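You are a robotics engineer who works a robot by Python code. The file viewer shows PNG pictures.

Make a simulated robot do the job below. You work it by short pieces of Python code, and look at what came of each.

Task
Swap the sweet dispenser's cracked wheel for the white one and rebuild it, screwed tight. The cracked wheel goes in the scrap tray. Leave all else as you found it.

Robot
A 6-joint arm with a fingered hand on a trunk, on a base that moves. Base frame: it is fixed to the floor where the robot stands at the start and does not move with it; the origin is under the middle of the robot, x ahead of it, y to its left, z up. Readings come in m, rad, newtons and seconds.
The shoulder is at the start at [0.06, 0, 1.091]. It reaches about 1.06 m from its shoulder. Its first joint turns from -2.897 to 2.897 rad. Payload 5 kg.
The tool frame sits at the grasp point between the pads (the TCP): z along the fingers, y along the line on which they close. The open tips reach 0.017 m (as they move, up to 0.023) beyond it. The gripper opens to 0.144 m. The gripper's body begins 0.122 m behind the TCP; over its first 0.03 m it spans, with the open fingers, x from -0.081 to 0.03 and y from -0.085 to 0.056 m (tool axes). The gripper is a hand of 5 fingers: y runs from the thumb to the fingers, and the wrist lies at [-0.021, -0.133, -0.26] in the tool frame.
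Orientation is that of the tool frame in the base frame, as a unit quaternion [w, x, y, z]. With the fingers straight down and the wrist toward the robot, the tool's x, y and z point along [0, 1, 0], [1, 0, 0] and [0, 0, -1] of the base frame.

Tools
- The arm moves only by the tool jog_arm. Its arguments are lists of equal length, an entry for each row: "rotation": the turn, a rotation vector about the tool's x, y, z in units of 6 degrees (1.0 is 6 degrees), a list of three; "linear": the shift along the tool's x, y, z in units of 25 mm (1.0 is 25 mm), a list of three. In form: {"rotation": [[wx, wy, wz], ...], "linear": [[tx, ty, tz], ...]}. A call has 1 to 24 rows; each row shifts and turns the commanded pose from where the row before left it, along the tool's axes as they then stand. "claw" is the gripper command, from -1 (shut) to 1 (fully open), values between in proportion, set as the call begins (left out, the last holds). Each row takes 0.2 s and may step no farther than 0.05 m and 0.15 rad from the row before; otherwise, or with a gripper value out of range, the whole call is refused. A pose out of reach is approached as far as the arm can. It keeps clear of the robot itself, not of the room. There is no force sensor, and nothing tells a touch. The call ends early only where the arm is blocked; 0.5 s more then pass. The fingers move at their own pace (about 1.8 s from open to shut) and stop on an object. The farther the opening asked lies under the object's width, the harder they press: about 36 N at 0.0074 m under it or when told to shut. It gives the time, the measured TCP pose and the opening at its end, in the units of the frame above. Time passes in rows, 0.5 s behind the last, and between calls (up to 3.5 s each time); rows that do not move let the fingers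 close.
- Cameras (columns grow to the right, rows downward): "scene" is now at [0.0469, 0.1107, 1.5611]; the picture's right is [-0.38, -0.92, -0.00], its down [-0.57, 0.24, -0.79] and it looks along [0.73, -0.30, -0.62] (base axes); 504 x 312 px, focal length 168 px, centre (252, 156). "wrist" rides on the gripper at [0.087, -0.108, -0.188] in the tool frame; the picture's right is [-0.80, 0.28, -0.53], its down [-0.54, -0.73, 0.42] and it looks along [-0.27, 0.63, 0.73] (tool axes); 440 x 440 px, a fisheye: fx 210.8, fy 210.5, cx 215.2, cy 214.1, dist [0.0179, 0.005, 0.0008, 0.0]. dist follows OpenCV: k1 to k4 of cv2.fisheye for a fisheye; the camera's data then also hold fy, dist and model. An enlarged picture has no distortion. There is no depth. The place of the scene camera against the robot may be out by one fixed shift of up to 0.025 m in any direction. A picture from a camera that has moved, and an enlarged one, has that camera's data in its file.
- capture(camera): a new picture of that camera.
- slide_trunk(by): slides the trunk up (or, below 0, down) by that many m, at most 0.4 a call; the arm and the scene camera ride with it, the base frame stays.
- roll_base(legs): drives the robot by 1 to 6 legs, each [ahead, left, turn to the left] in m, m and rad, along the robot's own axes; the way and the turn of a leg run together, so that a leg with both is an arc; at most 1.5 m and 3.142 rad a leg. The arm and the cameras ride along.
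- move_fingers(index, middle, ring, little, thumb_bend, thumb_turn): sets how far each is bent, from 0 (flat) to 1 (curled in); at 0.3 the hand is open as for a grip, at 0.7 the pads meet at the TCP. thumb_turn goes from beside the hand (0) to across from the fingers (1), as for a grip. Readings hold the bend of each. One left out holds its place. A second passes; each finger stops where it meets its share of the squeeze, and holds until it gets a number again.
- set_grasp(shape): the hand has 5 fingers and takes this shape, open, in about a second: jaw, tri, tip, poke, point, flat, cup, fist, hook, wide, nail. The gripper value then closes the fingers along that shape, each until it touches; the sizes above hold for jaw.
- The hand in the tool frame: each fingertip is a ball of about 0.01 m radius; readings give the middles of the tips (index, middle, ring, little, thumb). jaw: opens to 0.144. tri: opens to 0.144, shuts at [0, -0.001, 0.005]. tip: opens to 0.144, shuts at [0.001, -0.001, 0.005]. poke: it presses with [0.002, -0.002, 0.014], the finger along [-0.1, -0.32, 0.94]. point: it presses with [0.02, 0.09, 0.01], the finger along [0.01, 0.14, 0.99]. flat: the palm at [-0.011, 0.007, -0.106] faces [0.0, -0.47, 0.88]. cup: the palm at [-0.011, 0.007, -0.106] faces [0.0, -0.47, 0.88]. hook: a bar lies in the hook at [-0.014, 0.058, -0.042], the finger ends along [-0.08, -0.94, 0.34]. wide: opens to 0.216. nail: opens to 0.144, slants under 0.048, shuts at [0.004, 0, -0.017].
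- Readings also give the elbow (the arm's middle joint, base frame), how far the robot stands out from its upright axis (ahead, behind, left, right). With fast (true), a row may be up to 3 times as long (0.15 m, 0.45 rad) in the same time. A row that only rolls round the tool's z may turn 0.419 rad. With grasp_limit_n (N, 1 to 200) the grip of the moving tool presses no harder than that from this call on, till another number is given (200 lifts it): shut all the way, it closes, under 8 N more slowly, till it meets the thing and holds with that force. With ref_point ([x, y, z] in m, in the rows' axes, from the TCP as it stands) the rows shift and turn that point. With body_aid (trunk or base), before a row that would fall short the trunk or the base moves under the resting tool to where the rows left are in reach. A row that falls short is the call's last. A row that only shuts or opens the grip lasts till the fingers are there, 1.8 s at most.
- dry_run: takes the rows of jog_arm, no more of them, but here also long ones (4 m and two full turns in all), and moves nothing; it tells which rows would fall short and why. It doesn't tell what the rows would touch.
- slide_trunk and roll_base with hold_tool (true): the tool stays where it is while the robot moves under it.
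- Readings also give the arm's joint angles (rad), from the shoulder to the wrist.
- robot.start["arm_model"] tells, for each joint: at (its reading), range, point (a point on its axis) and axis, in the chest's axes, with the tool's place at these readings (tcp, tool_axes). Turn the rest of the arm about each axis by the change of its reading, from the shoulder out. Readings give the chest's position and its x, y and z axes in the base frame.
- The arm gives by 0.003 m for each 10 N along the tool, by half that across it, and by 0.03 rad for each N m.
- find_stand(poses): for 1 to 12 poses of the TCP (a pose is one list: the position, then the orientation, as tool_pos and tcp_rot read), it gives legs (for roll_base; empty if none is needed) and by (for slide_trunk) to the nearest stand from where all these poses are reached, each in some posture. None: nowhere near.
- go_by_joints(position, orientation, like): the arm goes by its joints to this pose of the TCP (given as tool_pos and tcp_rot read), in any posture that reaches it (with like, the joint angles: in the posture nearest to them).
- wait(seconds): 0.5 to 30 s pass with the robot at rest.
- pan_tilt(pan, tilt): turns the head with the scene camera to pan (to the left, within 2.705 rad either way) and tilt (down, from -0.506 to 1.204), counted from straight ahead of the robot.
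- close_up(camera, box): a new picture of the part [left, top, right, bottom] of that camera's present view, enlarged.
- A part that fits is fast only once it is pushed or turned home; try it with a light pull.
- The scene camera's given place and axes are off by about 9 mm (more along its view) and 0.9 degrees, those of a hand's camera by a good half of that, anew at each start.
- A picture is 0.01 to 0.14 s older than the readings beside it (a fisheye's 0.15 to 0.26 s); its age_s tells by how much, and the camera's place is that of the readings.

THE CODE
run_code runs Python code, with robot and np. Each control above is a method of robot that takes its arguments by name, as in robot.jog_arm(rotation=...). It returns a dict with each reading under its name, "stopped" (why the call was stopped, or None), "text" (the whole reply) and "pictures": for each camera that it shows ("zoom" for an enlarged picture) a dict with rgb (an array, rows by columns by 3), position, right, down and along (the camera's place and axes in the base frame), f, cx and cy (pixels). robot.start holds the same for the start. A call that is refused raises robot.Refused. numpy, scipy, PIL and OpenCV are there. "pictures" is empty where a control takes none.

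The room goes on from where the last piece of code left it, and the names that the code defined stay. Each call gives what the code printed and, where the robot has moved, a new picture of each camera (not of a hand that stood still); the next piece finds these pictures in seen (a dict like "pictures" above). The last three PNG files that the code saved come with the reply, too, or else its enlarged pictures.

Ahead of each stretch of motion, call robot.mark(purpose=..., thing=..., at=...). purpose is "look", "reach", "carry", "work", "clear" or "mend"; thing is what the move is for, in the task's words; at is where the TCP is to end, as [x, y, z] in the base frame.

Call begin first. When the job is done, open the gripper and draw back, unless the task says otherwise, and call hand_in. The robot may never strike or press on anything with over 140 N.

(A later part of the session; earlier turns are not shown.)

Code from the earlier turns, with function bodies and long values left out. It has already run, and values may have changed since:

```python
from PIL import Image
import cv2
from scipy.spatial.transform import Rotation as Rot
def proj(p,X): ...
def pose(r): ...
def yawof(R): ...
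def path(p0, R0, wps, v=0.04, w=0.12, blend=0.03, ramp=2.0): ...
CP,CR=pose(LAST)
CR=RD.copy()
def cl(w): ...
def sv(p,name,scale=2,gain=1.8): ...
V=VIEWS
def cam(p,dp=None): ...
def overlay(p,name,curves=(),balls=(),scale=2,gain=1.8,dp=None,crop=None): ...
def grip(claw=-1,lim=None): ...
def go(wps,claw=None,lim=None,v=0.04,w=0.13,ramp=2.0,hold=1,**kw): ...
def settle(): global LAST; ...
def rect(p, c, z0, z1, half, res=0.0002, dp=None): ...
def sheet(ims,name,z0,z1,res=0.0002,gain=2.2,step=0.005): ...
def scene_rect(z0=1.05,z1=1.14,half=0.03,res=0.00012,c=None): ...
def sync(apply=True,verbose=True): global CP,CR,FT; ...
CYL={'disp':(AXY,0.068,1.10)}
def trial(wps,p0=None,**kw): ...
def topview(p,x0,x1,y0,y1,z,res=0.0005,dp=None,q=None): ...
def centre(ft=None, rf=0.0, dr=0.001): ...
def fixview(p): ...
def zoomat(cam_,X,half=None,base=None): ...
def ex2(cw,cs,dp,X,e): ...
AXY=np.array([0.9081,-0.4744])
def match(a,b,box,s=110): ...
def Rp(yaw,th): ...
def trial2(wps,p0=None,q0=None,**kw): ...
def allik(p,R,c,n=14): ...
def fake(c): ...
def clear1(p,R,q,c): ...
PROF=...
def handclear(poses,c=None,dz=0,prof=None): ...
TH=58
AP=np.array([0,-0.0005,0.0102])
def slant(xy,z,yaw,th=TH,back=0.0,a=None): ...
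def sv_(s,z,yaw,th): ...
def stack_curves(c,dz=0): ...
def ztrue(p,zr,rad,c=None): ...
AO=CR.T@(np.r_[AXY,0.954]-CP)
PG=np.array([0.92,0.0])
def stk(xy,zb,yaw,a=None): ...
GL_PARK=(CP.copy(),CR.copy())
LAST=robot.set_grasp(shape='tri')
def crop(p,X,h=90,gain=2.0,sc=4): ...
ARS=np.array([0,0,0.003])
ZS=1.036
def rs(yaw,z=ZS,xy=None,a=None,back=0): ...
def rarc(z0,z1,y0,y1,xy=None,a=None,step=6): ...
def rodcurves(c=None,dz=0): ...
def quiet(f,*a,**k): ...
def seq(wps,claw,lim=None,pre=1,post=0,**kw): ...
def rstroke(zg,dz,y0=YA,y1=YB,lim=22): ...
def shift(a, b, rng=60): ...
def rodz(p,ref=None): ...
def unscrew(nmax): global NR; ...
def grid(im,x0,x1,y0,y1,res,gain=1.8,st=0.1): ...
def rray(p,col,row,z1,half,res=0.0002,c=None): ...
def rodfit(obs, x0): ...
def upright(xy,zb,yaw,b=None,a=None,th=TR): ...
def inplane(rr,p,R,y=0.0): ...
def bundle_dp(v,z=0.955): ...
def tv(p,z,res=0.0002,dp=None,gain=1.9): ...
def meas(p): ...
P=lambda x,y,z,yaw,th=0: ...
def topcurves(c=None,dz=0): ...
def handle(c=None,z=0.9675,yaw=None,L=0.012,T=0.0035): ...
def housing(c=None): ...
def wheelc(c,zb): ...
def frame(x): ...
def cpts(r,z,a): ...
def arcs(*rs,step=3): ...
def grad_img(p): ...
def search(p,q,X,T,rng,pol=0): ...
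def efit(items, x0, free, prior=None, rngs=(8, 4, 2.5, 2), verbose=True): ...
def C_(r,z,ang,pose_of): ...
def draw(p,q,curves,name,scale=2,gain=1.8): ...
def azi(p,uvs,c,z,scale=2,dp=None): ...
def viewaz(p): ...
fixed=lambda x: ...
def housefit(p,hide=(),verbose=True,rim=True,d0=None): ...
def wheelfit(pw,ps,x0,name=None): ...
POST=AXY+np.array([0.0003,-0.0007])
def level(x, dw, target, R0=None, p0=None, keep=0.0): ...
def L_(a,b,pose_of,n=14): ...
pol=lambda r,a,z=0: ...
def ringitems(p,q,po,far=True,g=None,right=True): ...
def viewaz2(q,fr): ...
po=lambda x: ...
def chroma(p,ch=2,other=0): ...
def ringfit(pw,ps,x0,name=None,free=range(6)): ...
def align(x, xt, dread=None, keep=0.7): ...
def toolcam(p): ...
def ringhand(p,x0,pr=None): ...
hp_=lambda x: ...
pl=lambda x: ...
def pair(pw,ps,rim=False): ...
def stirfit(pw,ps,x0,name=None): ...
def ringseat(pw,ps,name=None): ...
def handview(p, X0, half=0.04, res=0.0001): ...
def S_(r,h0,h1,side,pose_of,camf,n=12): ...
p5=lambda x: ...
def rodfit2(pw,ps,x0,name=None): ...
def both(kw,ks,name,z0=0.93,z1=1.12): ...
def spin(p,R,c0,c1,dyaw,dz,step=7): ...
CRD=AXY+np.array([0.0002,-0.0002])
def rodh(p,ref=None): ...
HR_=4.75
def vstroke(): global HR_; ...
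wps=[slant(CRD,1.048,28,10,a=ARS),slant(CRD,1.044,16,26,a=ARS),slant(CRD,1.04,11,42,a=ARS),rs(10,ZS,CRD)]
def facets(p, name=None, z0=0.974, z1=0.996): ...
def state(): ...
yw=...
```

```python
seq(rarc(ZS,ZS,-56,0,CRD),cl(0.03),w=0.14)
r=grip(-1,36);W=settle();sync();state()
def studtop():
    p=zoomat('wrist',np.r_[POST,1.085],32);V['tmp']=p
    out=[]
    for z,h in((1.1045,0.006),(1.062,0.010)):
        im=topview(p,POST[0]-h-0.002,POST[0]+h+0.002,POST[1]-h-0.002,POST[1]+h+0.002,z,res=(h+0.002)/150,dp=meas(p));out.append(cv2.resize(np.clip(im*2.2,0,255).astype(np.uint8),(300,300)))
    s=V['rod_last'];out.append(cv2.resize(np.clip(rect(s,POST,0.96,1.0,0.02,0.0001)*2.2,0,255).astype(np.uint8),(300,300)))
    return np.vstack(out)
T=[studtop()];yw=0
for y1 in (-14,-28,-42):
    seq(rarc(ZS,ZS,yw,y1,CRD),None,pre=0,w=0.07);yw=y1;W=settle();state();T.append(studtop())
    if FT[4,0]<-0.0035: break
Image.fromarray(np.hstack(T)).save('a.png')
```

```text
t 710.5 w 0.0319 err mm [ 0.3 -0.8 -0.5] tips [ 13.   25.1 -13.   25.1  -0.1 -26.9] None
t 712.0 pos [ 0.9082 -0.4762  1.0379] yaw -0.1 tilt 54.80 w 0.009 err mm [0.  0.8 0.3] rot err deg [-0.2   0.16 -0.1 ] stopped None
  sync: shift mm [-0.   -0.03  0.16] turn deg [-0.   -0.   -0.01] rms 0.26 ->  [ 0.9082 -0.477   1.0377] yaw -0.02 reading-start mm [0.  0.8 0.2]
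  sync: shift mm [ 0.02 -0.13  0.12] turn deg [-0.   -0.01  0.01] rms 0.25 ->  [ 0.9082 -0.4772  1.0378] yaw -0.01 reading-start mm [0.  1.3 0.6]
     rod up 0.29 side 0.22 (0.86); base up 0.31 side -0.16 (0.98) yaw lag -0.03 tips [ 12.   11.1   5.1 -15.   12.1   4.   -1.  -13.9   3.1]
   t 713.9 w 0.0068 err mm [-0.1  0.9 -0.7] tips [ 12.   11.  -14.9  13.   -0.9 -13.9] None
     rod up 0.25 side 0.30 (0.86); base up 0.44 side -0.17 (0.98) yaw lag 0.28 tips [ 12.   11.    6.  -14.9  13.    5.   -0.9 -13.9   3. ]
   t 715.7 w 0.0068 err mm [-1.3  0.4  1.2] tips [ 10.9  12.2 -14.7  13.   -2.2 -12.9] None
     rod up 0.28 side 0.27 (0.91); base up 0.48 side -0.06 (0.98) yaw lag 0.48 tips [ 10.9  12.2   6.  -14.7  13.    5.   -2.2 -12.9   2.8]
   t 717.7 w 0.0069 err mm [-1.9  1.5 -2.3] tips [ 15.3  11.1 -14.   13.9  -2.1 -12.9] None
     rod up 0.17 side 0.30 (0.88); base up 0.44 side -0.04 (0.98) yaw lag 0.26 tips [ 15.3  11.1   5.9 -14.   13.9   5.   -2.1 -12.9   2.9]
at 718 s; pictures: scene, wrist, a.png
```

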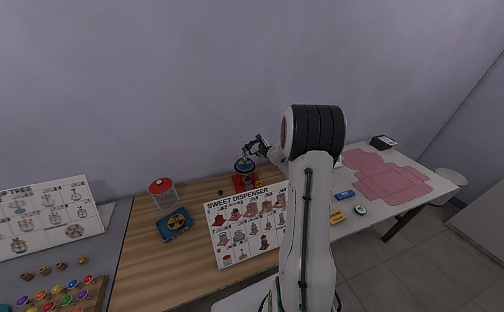

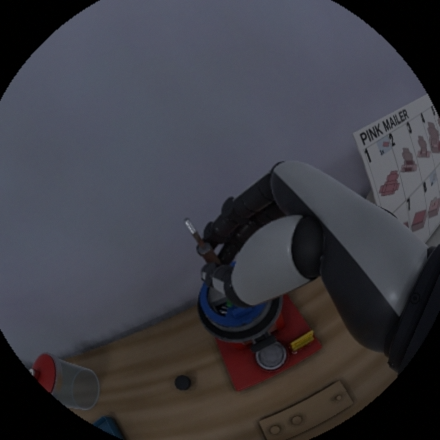

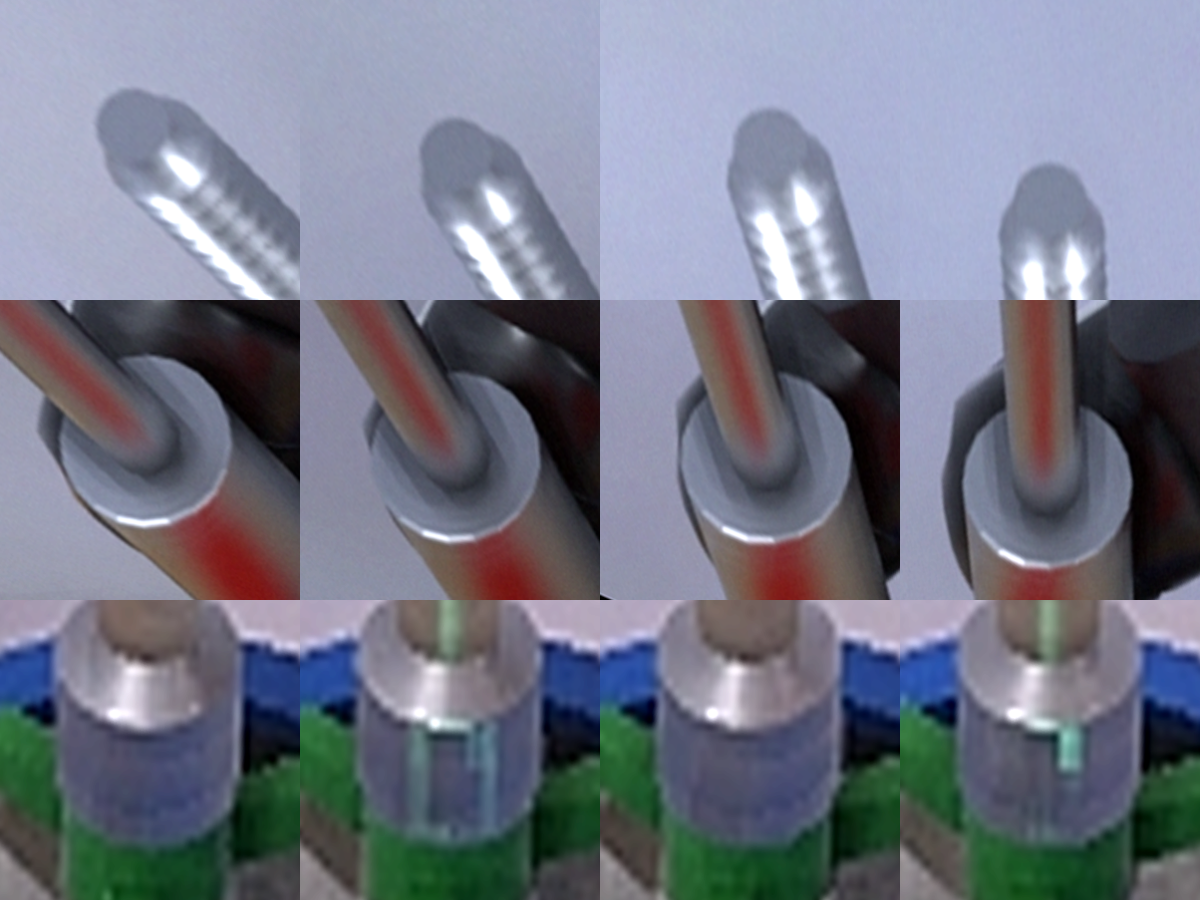

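```python
print(AP,AO,TH,GL_PARK[0],PG, 'PROF',PROF)
CYL['rod']=(AXY,0.007,1.105);CYL.pop('rodpark',None);CYL.pop('ring',None)
for k in('x_rel','x_top','v_up','v_top','v_scene','r_scene','r_top','r_open'): print(k,V[k]['cam'],V[k]['CP'],round(yawof(V[k]['CR']),1))
Image.fromarray(np.hstack([draw(V[k],None or cam(V[k]),[],None,1.3,2.0) for k in('x_rel','x_top','v_up')])).save('a.png')
Image.fromarray(np.hstack([draw(V['v_top'],cam(V['v_top']),[],None,1.42,2.0)[:624],draw(V['v_scene'],cam(V['v_scene']),[],None,2,1.8)])).save('b.png')
```

```text
[ 0.     -0.0005  0.0102] [-0.053  -0.0004  0.048 ] 58 [ 0.921  -0.0126  0.8723] [0.92 0.  ] PROF [(0.068, 0.8, 0.922), (0.058, 0.922, 1.0485), (0.0625, 1.0485, 1.063), (0.057, 1.063, 1.067), (0.045, 1.067, 1.073), (0.03, 1.073, 1.079), (0.013, 1.079, 1.094), (0.003, 1.094, 1.105)]
x_rel wrist [ 0.921  -0.0126  0.8723] 2.0
x_top wrist [ 0.921  -0.0126  0.8723] 2.0
v_up wrist [ 0.9063 -0.4869  1.0244] -10.0
v_top wrist [ 0.9063 -0.4869  1.0244] -10.0
v_scene scene [ 0.9063 -0.4869  1.0244] -10.0
r_scene scene [ 0.9074 -0.4832  1.0004] -10.0
r_top wrist [ 0.9074 -0.4832  1.0004] -10.0
r_open wrist [ 0.9074 -0.4832  1.0004] -10.0
at 718 s; pictures: a.png, b.png
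```

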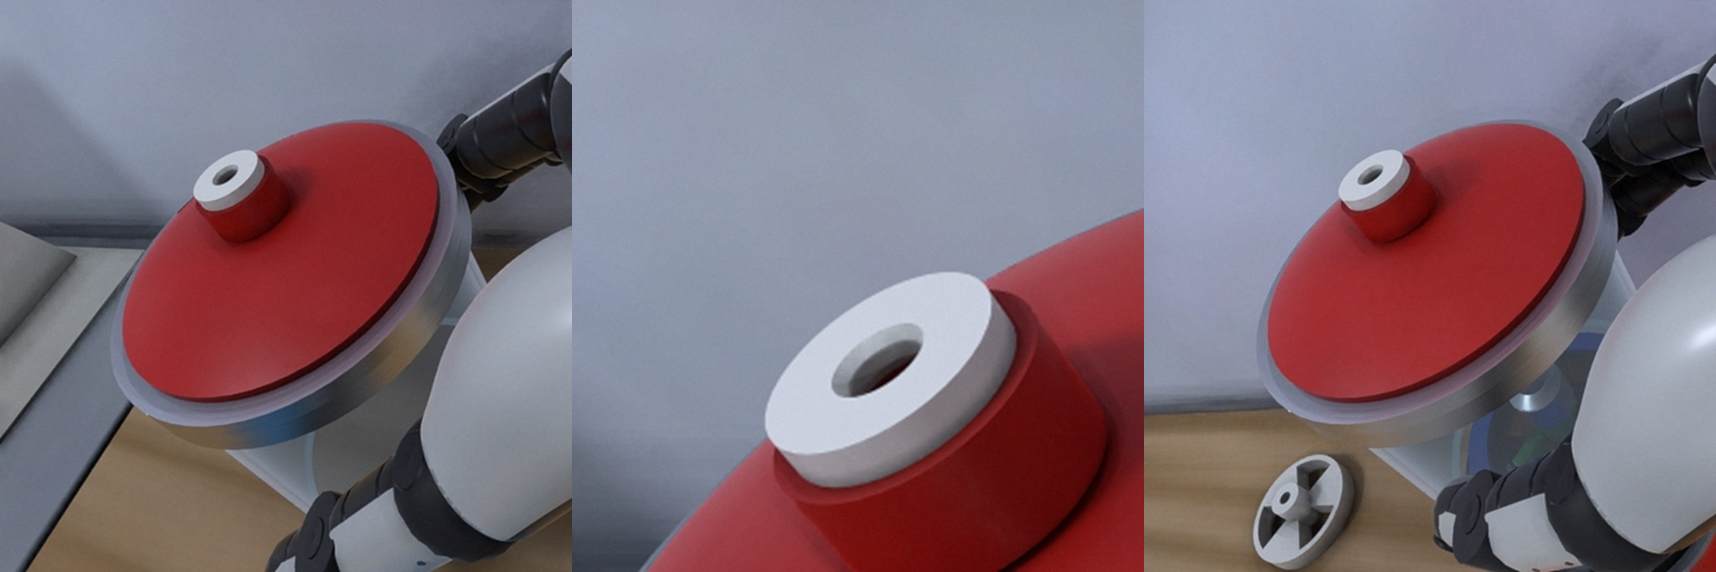

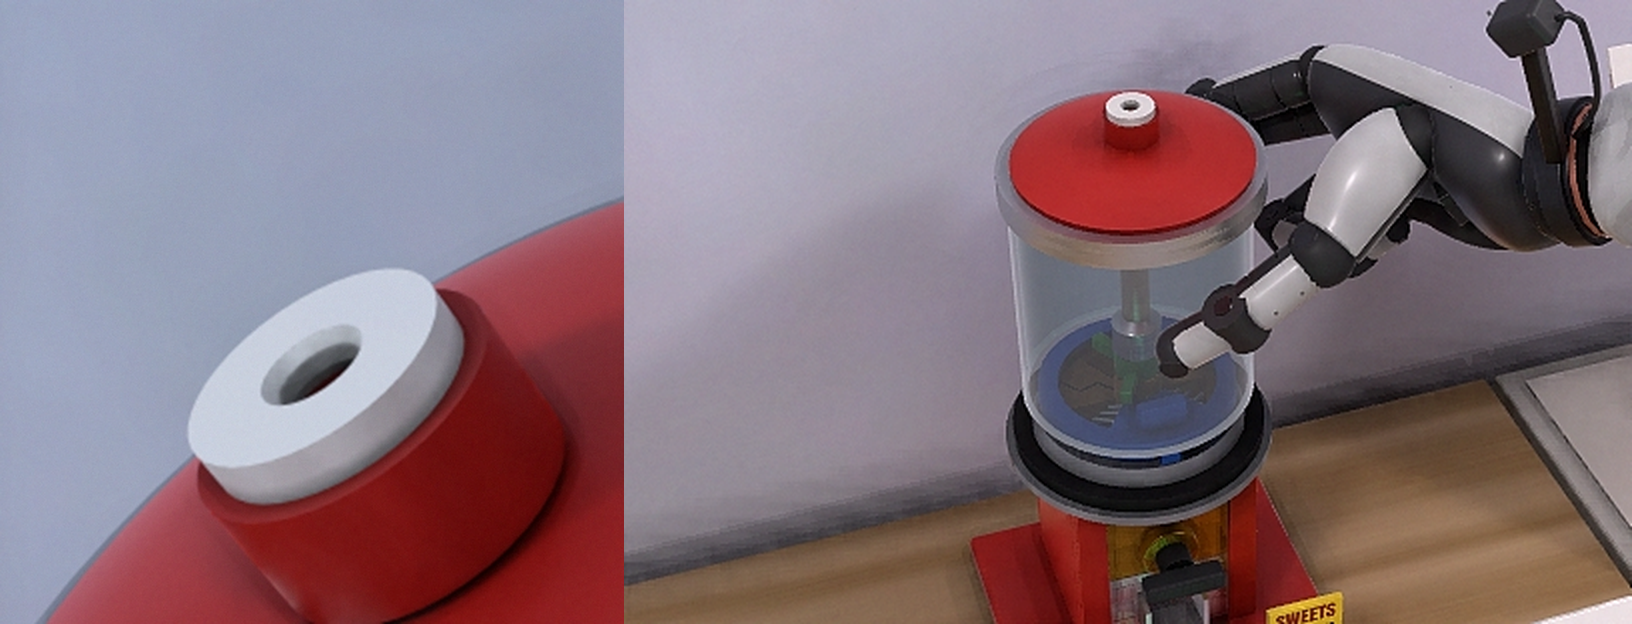

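```python
b=rs(-42,ZS,CRD,back=0.05)
wps=[b+(0.02,),P(0.865,-0.49,1.14,-34,56),P(0.885,-0.34,1.16,-18,58),P(0.91,-0.17,1.03,-3,58),slant(PG,0.8635,2,back=0.085),slant(PG,0.8635,2,back=0.05)+(0.02,)]
print(trial(wps))
pp=path(CP,CR,wps)
print(handclear(pp,AXY,0,[(0.068,0.8,0.96),(0.012,0.96,1.0),(0.007,1.0,1.105)]))
print(handclear(pp[-7:]+[slant(PG,0.8635,2,back=b_) for b_ in(0.03,0.01,-0.003)],PG,-0.1315))
```

```text
('rows 21 dq 0.17 err 0.0000 j6 0.65', {'card': 0.068, 'wall': 0.051, 'disp': 0.077, 'stack': 0.046, 'rod': 0.031}, array([-0.09,  1.  ,  0.  ,  1.49,  1.71,  0.89, -1.5 ]))
[(53, 1, 42), (59, 1, 52), (65, 1, 61), (57, 0, 67), (50, 6, 71), (30, 6, 68), (34, 7, 63), (29, 21, 59), (38, 21, 54), (54, 21, 51), (63, 23, 47), (74, 23, 44), (98, 23, 41), (125, 23, 38), (127, 23, 35), (130, 23, 33), (143, 23, 30), (162, 23, 28), (183, 23, 27), (199, 23, 28), (207, 23, 29)]
[(135, 6, 35), (101, 6, 33), (70, 0, 30), (43, 0, 28), (29, 0, 27), (22, 0, 28), (18, 1, 29), (12, 1, 30), (5, 1, 31), (2, 1, 32)]
at 718 s; pictures: none, as the robot has not moved
```

```python
robot.mark(purpose='reach',thing='tube with its ring and lid',at=list(slant(PG,0.8635,2)[0]))
wps2=[rs(-42,ZS,CRD,back=0.002)+(0.001,)]+wps
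r=go(wps2,claw=cl(0.14),hold=0);W=settle()
V['g0']=zoomat('wrist',np.r_[PG,0.92],85);V['g0t']=zoomat('wrist',np.r_[PG,0.96],30)
p=V['g0'];overlay(p,'a.png',stack_curves(PG,-0.1315),scale=2,dp=meas(p))
V['rod_done_s'],im=scene_rect(0.94,1.12,0.04,0.0002);print(rodh(V['rod_done_s']))
sheet([rect(V[k],AXY,0.94,1.12,0.04) for k in('rod_s2','rod_done_s')],'b.png',0.94,1.12,0.0002)
sv(V['g0t'],'c.png',1.5)
```

```text
rows 22 max dq 0.20 err 0.0000 min|j6| 0.65 end q [-0.0906  0.9988  0.      1.4949  1.7121  0.8905 -1.4975]
t 725.9 pos [ 0.922  -0.0522  0.896 ] yaw 2.0 tilt 57.84 w 0.1379 err mm [-0.3 -1.2  0.6] rot err deg [-0.16 -0.02  0.03] stopped None
  sync: shift mm [-0.12  0.1   0.33] turn deg [ 0.03 -0.    0.03] rms 0.26 ->  [ 0.9222 -0.0509  0.8957] yaw 2.03 reading-start mm [-0.2 -1.3  0.3]
('rod up -2.19 side -3.91 (0.31); base up -2.32 side 3.00 (0.25)', np.float32(0.13173676))
at 726 s; pictures: scene, wrist, a.png, b.png, c.png
```

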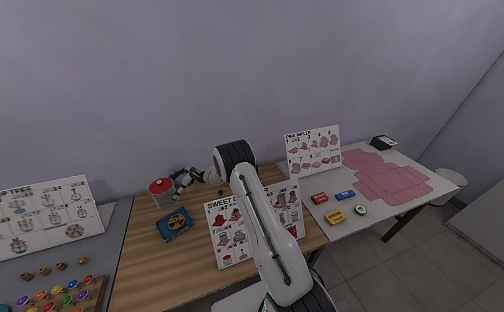

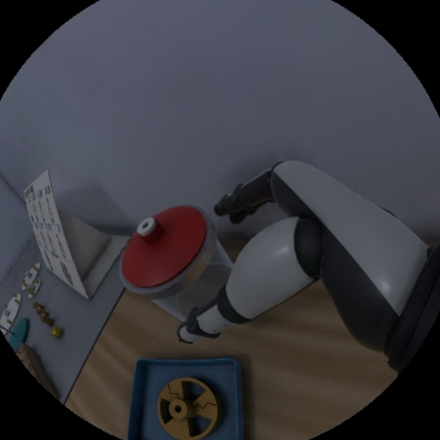

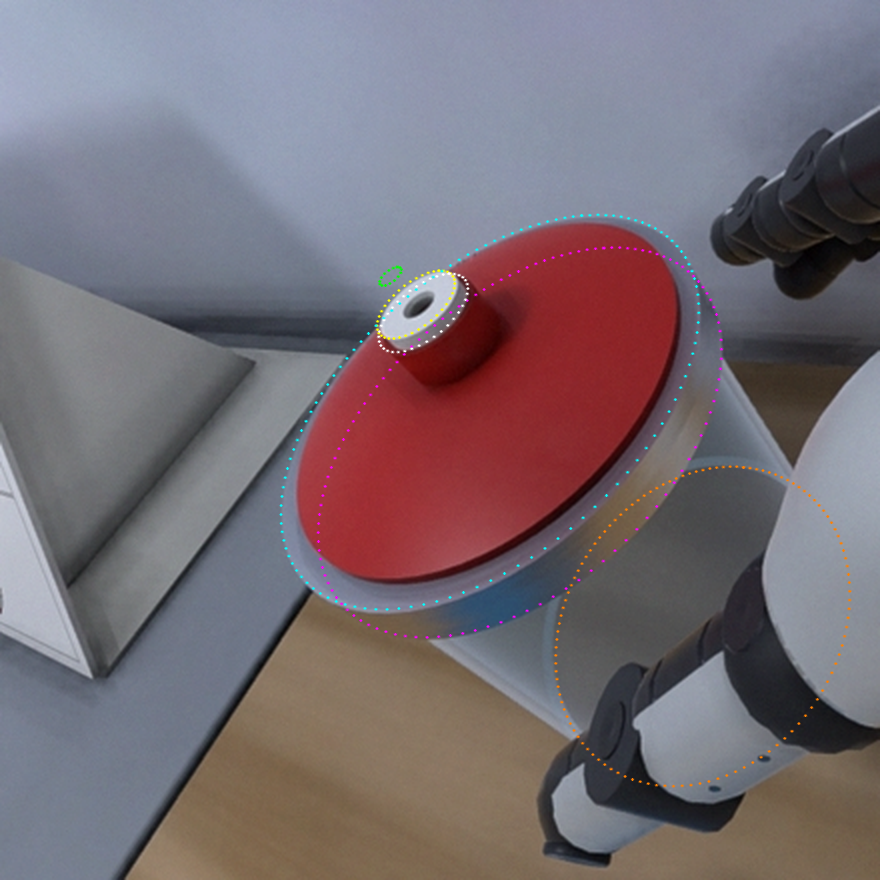

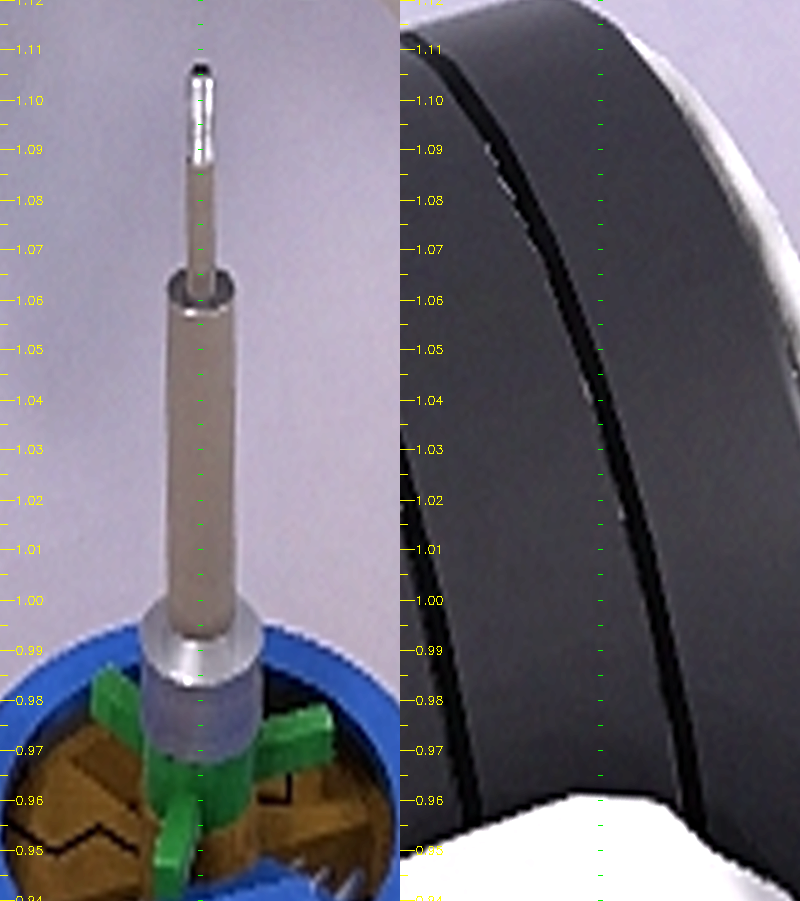

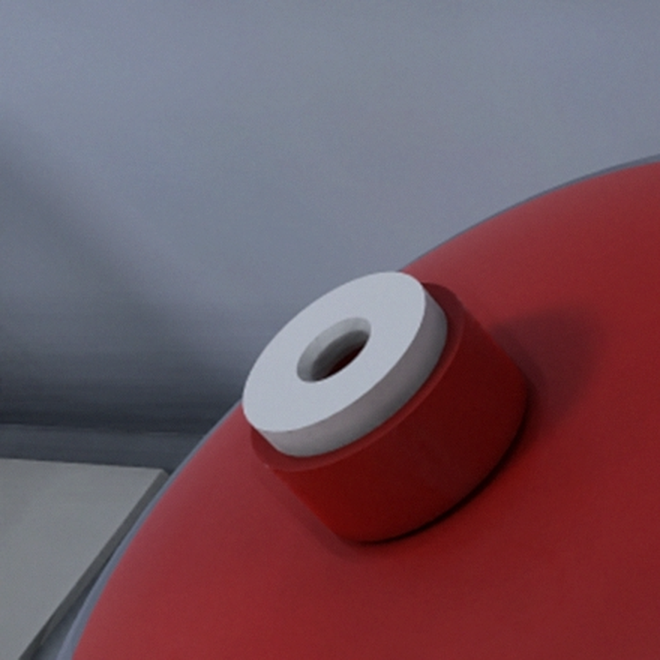

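```python
print(CP,CR)
print(sorted(V.keys()))
a=robot.capture(camera='scene'); b=robot.capture(camera='wrist')
from PIL import Image
Image.fromarray(a['pictures']['scene']['rgb']).resize((1008,624),Image.LANCZOS).save('s.png')
Image.fromarray(b['pictures']['wrist']['rgb']).resize((880,880),Image.LANCZOS).save('w.png')
```

```text
[ 0.9222 -0.0509  0.8957] [[-0.0188  0.9994 -0.0301]
 [ 0.5292  0.0355  0.8478]
 [ 0.8483  0.     -0.5295]]
['asm_s', 'br0', 'br0s', 'br1', 'br10', 'br10s', 'br11', 'br11s', 'br12', 'br12s', 'br13s', 'br1s', 'br2', 'br2s', 'br3', 'br3s', 'br4', 'br5', 'br6', 'br7', 'br8', 'br9', 'br9s', 'c_hand', 'c_scene', 'c_top', 'cw0', 'cw0s', 'cw1', 'cw1s', 'cw2', 'cw2s', 'cw3', 'd_base', 'd_block', 'd_scene', 'd_top', 'd_wheel', 'e_base', 'e_block', 'e_open', 'e_shut', 'e_wheel', 'empty_s', 'f_base', 'f_block', 'f_top', 'f_wheel', 'g0', 'g0t', 'g_base', 'g_block', 'g_wheel', 'h_base', 'h_scene', 'h_top', 'h_tray', 'h_wheel', 'i_top', 'j_scene', 'j_top', 'k_block', 'k_disp', 'k_park', 'k_rel', 'k_wheel', 'l_back', 'l_open', 'l_shut', 'l_shut2', 'l_up', 'm_open', 'm_scene', 'n_scene', 'n_shut', 'o_scene', 'o_up', 'p0_scene', 'p_scene', 'p_shut', 'q_scene', 'q_up', 'r_base', 'r_full', 'r_open', 'r_scene', 'r_top', 'r_wheel', 'rod_c0', 'rod_c1', 'rod_c2', 'rod_c3', 'rod_c4', 'rod_c9', 'rod_done_s', 'rod_f', 'rod_g0', 'rod_g3', 'rod_g5', 'rod_g6', 'rod_g7', 'rod_g8', 'rod_last', 'rod_n10', 'rod_n11', 'rod_n12', 'rod_n13', 'rod_n14', 'rod_n15', 'rod_n16', 'rod_n17', 'rod_n18', 'rod_n19', 'rod_n2', 'rod_n20', 'rod_n21', 'rod_n22', 'rod_n23', 'rod_n3', 'rod_n4', 'rod_n5', 'rod_n6', 'rod_n7', 'rod_n8', 'rod_n9', 'rod_pk_s', 'rod_pk_s2', 'rod_pk_w', 'rod_pk_w2', 'rod_s1', 'rod_s2', 'rod_s6', 'rod_s7', 'rod_s8', 'rod_t1', 'rod_up_s', 'rod_up_w', 'rodpk_s3', 'rp0',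 'rp1', 'rp2', 'rp2s', 'rp3', 'rp3s', 'rp4', 'rp4s', 'rp5', 'rp6', 'rp6s', 's_scene', 's_shut', 's_top', 'st0', 'st0s', 'st1', 'st1s', 'st2', 'st2s', 'st3', 'st3s', 'st4', 'st5', 'st6', 'st7', 'st7s', 'st8', 'st8s', 'st9', 'st9s', 't_scene', 't_top', 't_up', 'table', 'tmp', 'u_scene', 'u_th', 'u_top', 'v_scene', 'v_top', 'v_up', 'w_scene', 'w_up', 'ww0', 'ww1', 'ww1s', 'ww2', 'ww3', 'ww3s', 'ww4', 'ww4s', 'ww5', 'ww5s', 'ww6', 'ww6s', 'ww7s', 'x_down', 'x_rel', 'x_top', 'y_blue', 'y_full', 'y_rod', 'z_open']
at 726 s; pictures: s.png, w.png
```

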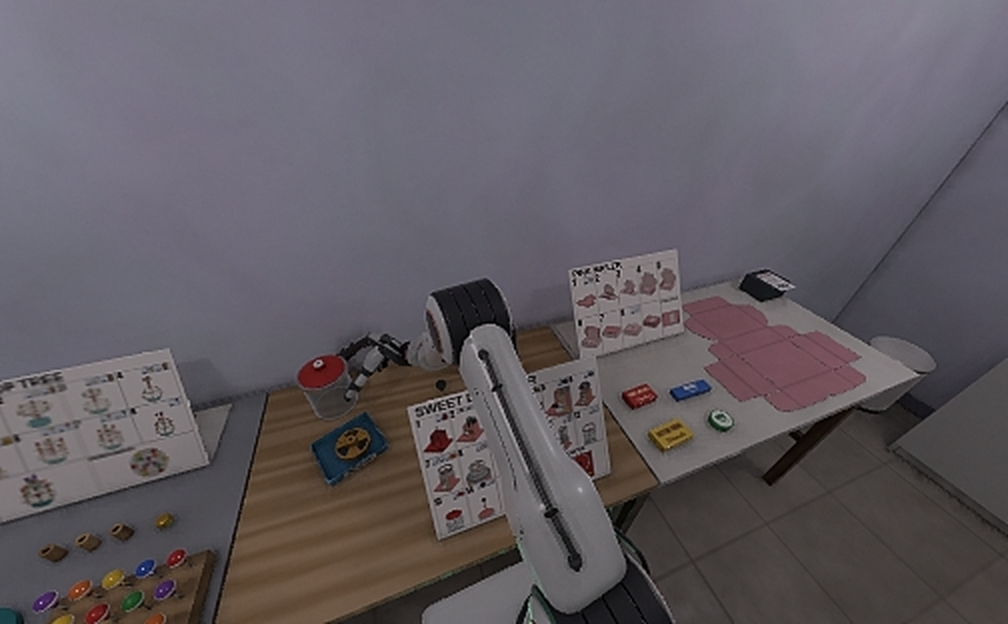

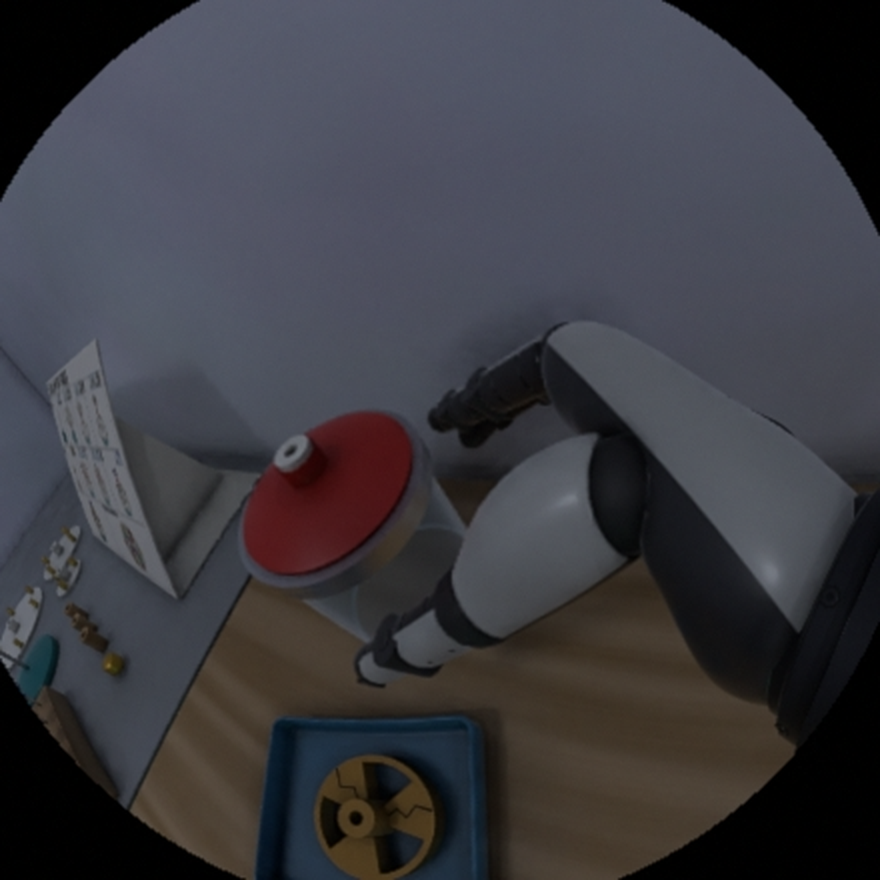

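```python
for k in ['r_open','s_shut','t_up','v_up','w_up','x_down','x_rel','g0']:
    p=V[k]
    print(k,[ (kk,np.round(p[kk],4).tolist()) for kk in ['CP'] if kk in p], np.round(p['meas'][0],4) if 'meas' in p else None, np.asarray(p['rgb']).shape, list(p.keys()))
ims=[np.clip(np.asarray(V[k]['rgb']).astype(float)*1.7,0,255).astype(np.uint8) for k in ['r_open','s_shut','v_up','w_up','x_down','x_rel']]
ims=[np.array(Image.fromarray(i).resize((440,440))) for i in ims]
Image.fromarray(np.vstack([np.hstack(ims[:3]),np.hstack(ims[3:])])).save('ref.png')
print(AO,AP,TH,CYL)
print(slant(PG,0.8635,2))
print(trial([slant(PG,0.8635,2)],v=0.015))
import dis
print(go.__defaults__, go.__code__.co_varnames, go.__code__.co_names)
```

```text
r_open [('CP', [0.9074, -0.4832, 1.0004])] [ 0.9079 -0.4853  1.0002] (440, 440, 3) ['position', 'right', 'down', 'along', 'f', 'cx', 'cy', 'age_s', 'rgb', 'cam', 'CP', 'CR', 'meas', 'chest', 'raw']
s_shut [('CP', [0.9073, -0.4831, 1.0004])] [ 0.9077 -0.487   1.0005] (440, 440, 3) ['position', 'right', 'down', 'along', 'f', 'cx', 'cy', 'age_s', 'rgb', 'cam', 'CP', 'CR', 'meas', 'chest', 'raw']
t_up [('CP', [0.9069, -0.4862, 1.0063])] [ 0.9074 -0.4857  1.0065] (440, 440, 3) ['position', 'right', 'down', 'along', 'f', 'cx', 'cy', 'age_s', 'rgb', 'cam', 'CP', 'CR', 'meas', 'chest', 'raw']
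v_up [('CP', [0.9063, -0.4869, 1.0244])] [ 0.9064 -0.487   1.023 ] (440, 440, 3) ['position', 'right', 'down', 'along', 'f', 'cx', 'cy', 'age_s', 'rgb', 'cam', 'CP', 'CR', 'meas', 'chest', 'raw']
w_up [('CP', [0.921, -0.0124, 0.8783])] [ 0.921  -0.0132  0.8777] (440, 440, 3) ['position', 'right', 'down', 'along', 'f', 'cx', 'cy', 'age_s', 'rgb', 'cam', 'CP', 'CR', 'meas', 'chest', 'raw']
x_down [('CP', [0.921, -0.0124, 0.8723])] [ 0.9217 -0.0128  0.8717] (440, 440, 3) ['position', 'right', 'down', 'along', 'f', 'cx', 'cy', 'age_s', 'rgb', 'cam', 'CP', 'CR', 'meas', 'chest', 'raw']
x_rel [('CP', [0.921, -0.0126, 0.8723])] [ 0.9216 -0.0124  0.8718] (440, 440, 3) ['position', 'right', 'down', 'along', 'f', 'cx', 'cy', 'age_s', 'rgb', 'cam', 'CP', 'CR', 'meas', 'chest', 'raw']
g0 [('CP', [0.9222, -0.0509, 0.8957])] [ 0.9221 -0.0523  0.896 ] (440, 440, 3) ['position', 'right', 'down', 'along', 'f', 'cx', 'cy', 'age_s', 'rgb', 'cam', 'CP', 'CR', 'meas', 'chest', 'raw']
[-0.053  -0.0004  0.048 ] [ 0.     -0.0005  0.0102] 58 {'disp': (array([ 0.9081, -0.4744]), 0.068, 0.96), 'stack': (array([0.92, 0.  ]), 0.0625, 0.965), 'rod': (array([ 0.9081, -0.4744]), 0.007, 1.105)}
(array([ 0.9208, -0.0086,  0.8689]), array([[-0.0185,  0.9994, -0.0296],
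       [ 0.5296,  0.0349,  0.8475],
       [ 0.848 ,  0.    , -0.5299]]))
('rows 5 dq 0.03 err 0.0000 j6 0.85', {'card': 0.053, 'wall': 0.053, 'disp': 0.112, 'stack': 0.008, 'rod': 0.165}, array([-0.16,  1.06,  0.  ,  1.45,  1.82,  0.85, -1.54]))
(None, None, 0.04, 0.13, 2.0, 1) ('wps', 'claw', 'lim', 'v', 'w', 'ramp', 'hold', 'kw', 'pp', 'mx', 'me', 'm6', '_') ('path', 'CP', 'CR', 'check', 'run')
at 726 s; pictures: ref.png
```

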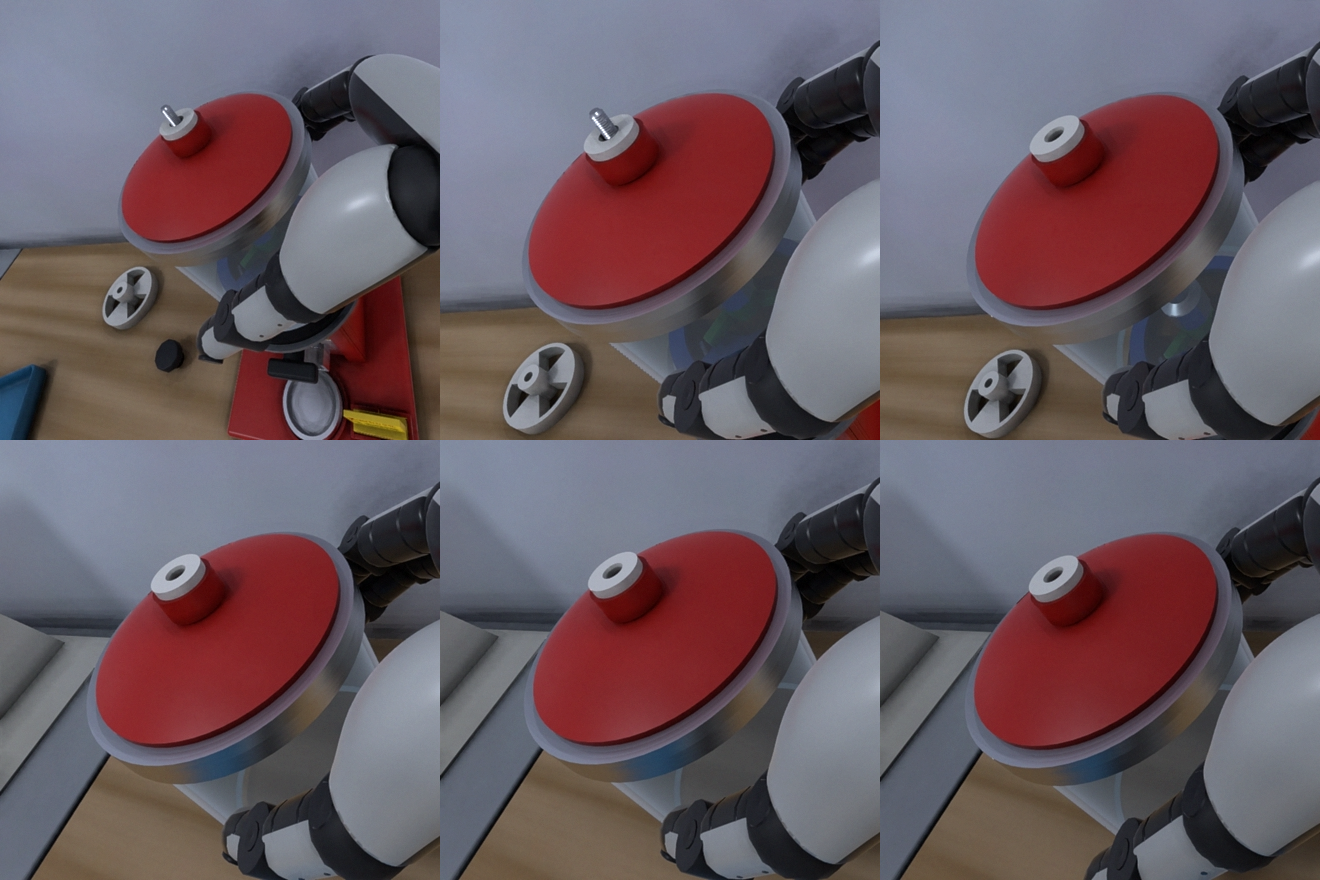

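```python
tgt=slant(PG,0.8635,2,back=-0.001)
robot.mark(purpose='reach',thing='tube with its ring and lid',at=[float(x) for x in tgt[0]])
r=seq([tgt],cl(0.138),lim=20,pre=0,v=0.016)
r=grip(-1,20)
print(r['width'],r['fingertips'])
p=settle()
V['g1']=p
V['g1t']=zoomat('wrist',np.r_[PG,0.945],80)
print(np.round(meas(p),4))
overlay(V['g1t'],'o1.png',stack_curves(np.array(PG),0.800-0.9315),scale=2,dp=meas(V['g1t']))
V['g1s']=zoomat('scene',np.r_[PG,0.89],42)
overlay(V['g1s'],'o2.png',[],scale=2)
```

```text
t 727.8 w 0.1339 err mm [-1.1 -1.9  0.9] tips [ 12.3  75.  -12.8  78.8   0.2 -80. ] None
t 729.7 pos [ 0.9201 -0.0097  0.8688] yaw 2.1 tilt 57.91 w 0.1164 err mm [-0.6 -2.   0.4] rot err deg [-0.07 -0.17  0.15] stopped None
  sync: shift mm [0.07 0.13 0.04] turn deg [ 0.   -0.    0.01] rms 0.25 ->  [ 0.9208 -0.0076  0.8684] yaw 2.00 reading-start mm [-0.7 -2.1  0.4]
0.1164 [[0.0125, 0.0656, 0.0084], [-0.0127, 0.0633, 0.0051], [-0.0347, -0.0102, -0.0861], [-0.0509, -0.0093, -0.0947], [0.0004, -0.0656, 0.0034]]
Traceback (most recent call last):
  File "code165", line 9, in <module>
    print(np.round(meas(p),4))
                   ~~~~^^^
  File "code108", line 2, in meas
    def meas(p): return np.r_[p['meas'][0]-p['CP'],0,0,0]
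                              ~^^^^^^^^
KeyError: 'meas'
at 730 s; pictures: scene, wrist, 2274_zoom.png
```

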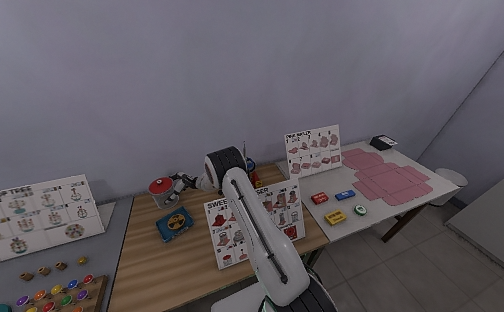

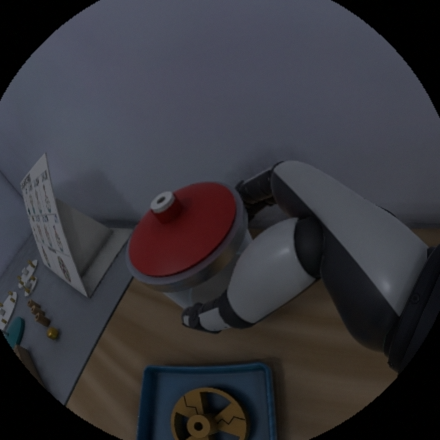

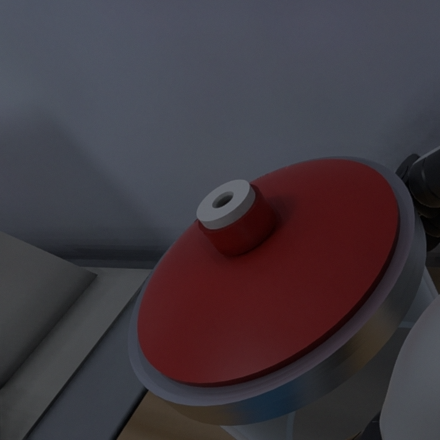

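```python
for k in ['v_up','v_top','w_up','x_down','x_top','g0t','g1t']:
    p=V[k];print(k,p['f'],p['cx'],p['cy'],np.round(p['along'],3),np.round(p['position'],4),list(p.keys()))
V['g1']=zoomat('wrist',np.r_[PG,0.925],110)
print(np.round(meas(V['g1']),4))
overlay(V['g1'],'o1.png',stack_curves(np.array(PG),0.800-0.9315),scale=2,dp=meas(V['g1']))
V['g1s']=zoomat('scene',np.r_[PG,0.89],42)
overlay(V['g1s'],'o2.png',stack_curves(np.array(PG),0.800-0.9315),scale=2)
```

```text
v_up 459.7 300.3 156.5 [ 0.701  0.363 -0.614] [ 0.7806 -0.5791  1.197 ] ['position', 'right', 'down', 'along', 'f', 'cx', 'cy', 'age_s', 'rgb', 'cam', 'CP', 'CR', 'meas', 'chest', 'raw']
v_top 1634.1 668.2 336.5 [ 0.701  0.363 -0.614] [ 0.7806 -0.5791  1.197 ] ['position', 'right', 'down', 'along', 'f', 'cx', 'cy', 'age_s', 'rgb', 'cam', 'CP', 'CR', 'meas', 'chest', 'raw']
w_up 459.7 300.3 156.5 [ 0.611  0.501 -0.614] [ 0.8172 -0.1288  1.0509] ['position', 'right', 'down', 'along', 'f', 'cx', 'cy', 'age_s', 'rgb', 'cam', 'CP', 'CR', 'meas', 'chest', 'raw']
x_down 460.3 297.7 153.7 [ 0.611  0.501 -0.614] [ 0.8172 -0.1288  1.0449] ['position', 'right', 'down', 'along', 'f', 'cx', 'cy', 'age_s', 'rgb', 'cam', 'CP', 'CR', 'meas', 'chest', 'raw']
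x_top 1626.8 675.0 344.8 [ 0.611  0.5   -0.613] [ 0.817  -0.1288  1.0449] ['position', 'right', 'down', 'along', 'f', 'cx', 'cy', 'age_s', 'rgb', 'cam', 'CP', 'CR', 'meas', 'chest', 'raw']
g0t 1360.2 688.9 156.7 [ 0.61   0.501 -0.613] [ 0.8184 -0.1674  1.0683] ['position', 'right', 'down', 'along', 'f', 'cx', 'cy', 'age_s', 'rgb', 'cam', 'CP', 'CR', 'meas', 'chest', 'raw']
g1t 486.3 350.0 232.4 [ 0.611  0.5   -0.614] [ 0.817  -0.1239  1.0411] ['position', 'right', 'down', 'along', 'f', 'cx', 'cy', 'age_s', 'rgb', 'cam', 'CP', 'CR', 'meas', 'chest', 'raw']
[-0.0007 -0.0021  0.0004  0.      0.      0.    ]
at 730 s; pictures: o1.png, o2.png
```

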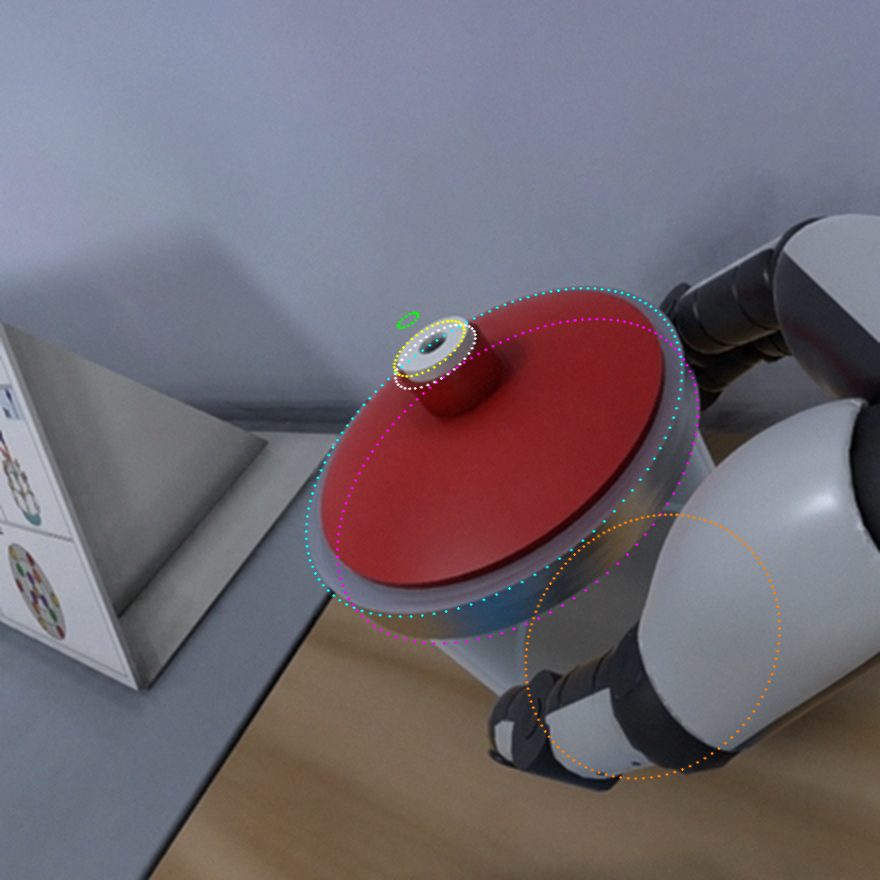

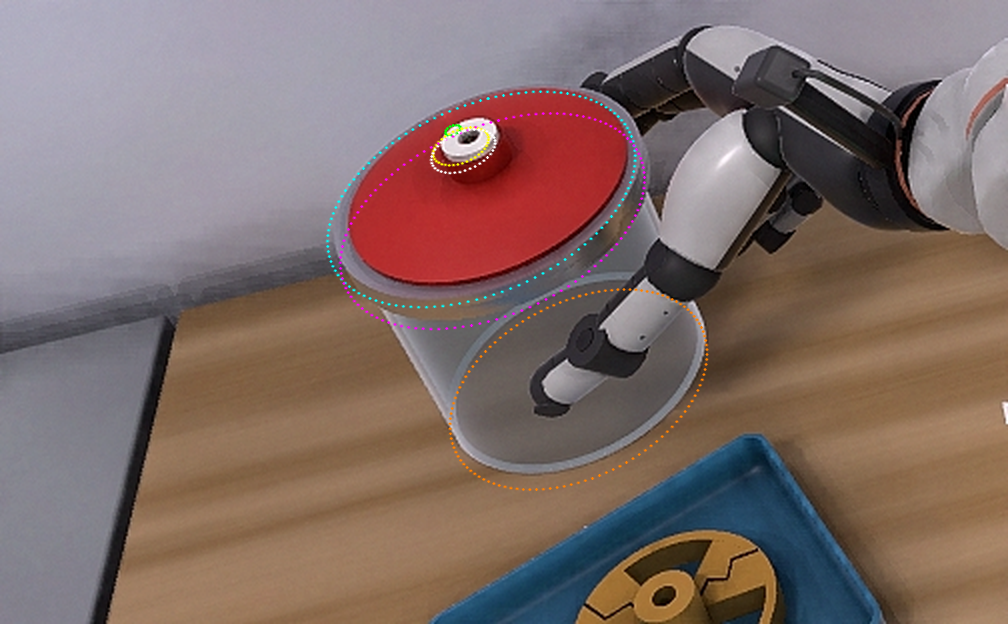

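```python
AO2=CR.T@(np.array([0.9205,0.001,0.800])-pose(LAST)[0]);print(AO2)
CYL.pop('stack')
wp=[(CP+[0,0,0.03],CR,0.012),stk([0.915,-0.10],0.97,0,AO2)+(0.03,),stk([0.91,-0.33],1.135,-6,AO2)+(0.035,),stk(AXY,1.135,-10,AO2)+(0.028,)]
print(trial(wp,ramp=3))
pp=path(CP,CR,wp,ramp=3)
for p_,R_ in pp: 
    b=p_+R_@AO2; print(np.round(b,4),round(np.linalg.norm(b[:2]-AXY),3))
```

```text
[-0.0527  0.0008  0.0455]
('rows 24 dq 0.06 err 0.0000 j6 0.84', {'card': 0.054, 'wall': 0.056, 'disp': 0.141, 'rod': 0.063}, array([ 0.58,  0.61,  0.  ,  1.31,  0.85,  1.36, -0.95]))
[0.9212 0.0031 0.8028] 0.478
[0.9212 0.0031 0.8112] 0.478
[0.9211 0.0018 0.8238] 0.476
[ 0.9206 -0.0064  0.8412] 0.468
[ 0.9197 -0.0219  0.8636] 0.453
[ 0.9187 -0.0393  0.8873] 0.435
[ 0.9176 -0.0567  0.911 ] 0.418
[ 0.9166 -0.0741  0.9347] 0.4
[ 0.9156 -0.0925  0.9581] 0.382
[ 0.9147 -0.1152  0.9799] 0.359
[ 0.9141 -0.1422  1.0003] 0.332
[ 0.9135 -0.1701  1.0203] 0.304
[ 0.9129 -0.198   1.0403] 0.276
[ 0.9123 -0.2259  1.0603] 0.249
[ 0.9117 -0.2538  1.0803] 0.221
[ 0.9111 -0.2817  1.1004] 0.193
[ 0.9105 -0.3096  1.1197] 0.165
[ 0.9099 -0.3374  1.1317] 0.137
[ 0.9095 -0.3649  1.135 ] 0.109
[ 0.9092 -0.3924  1.135 ] 0.082
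[ 0.9088 -0.4199  1.135 ] 0.054
[ 0.9085 -0.4473  1.135 ] 0.027
[ 0.9082 -0.4668  1.135 ] 0.008
[ 0.9081 -0.4744  1.135 ] 0.0
at 730 s; pictures: none, as the robot has not moved
```

```python
tgt=stk(AXY,1.135,-10,AO2)
robot.mark(purpose='carry',thing='tube with its ring and lid',at=[float(x) for x in stk(AXY,0.9315,-10,AO2)[0]])
r=seq([(CP+[0,0,0.024],CR)],-1,lim=20,pre=0,v=0.01)
V['g2']=zoomat('wrist',np.r_[PG,0.925+0.024],110)
b=pose(LAST)[0]+CR@AO2;print(b)
overlay(V['g2'],'o1.png',stack_curves(b[:2],b[2]-0.9315),scale=2,dp=meas(V['g2']))
V['g2s']=zoomat('scene',np.r_[PG,0.90],42)
overlay(V['g2s'],'o2.png',[],scale=2)
```

```text
t 731.6 w 0.1163 err mm [-0.2 -1.3 -0.6] tips [ 11.8  66.  -13.   62.8  -0.9 -65. ] None
[0.9209 0.0017 0.8229]
at 732 s; pictures: scene, wrist, o1.png, o2.png
```

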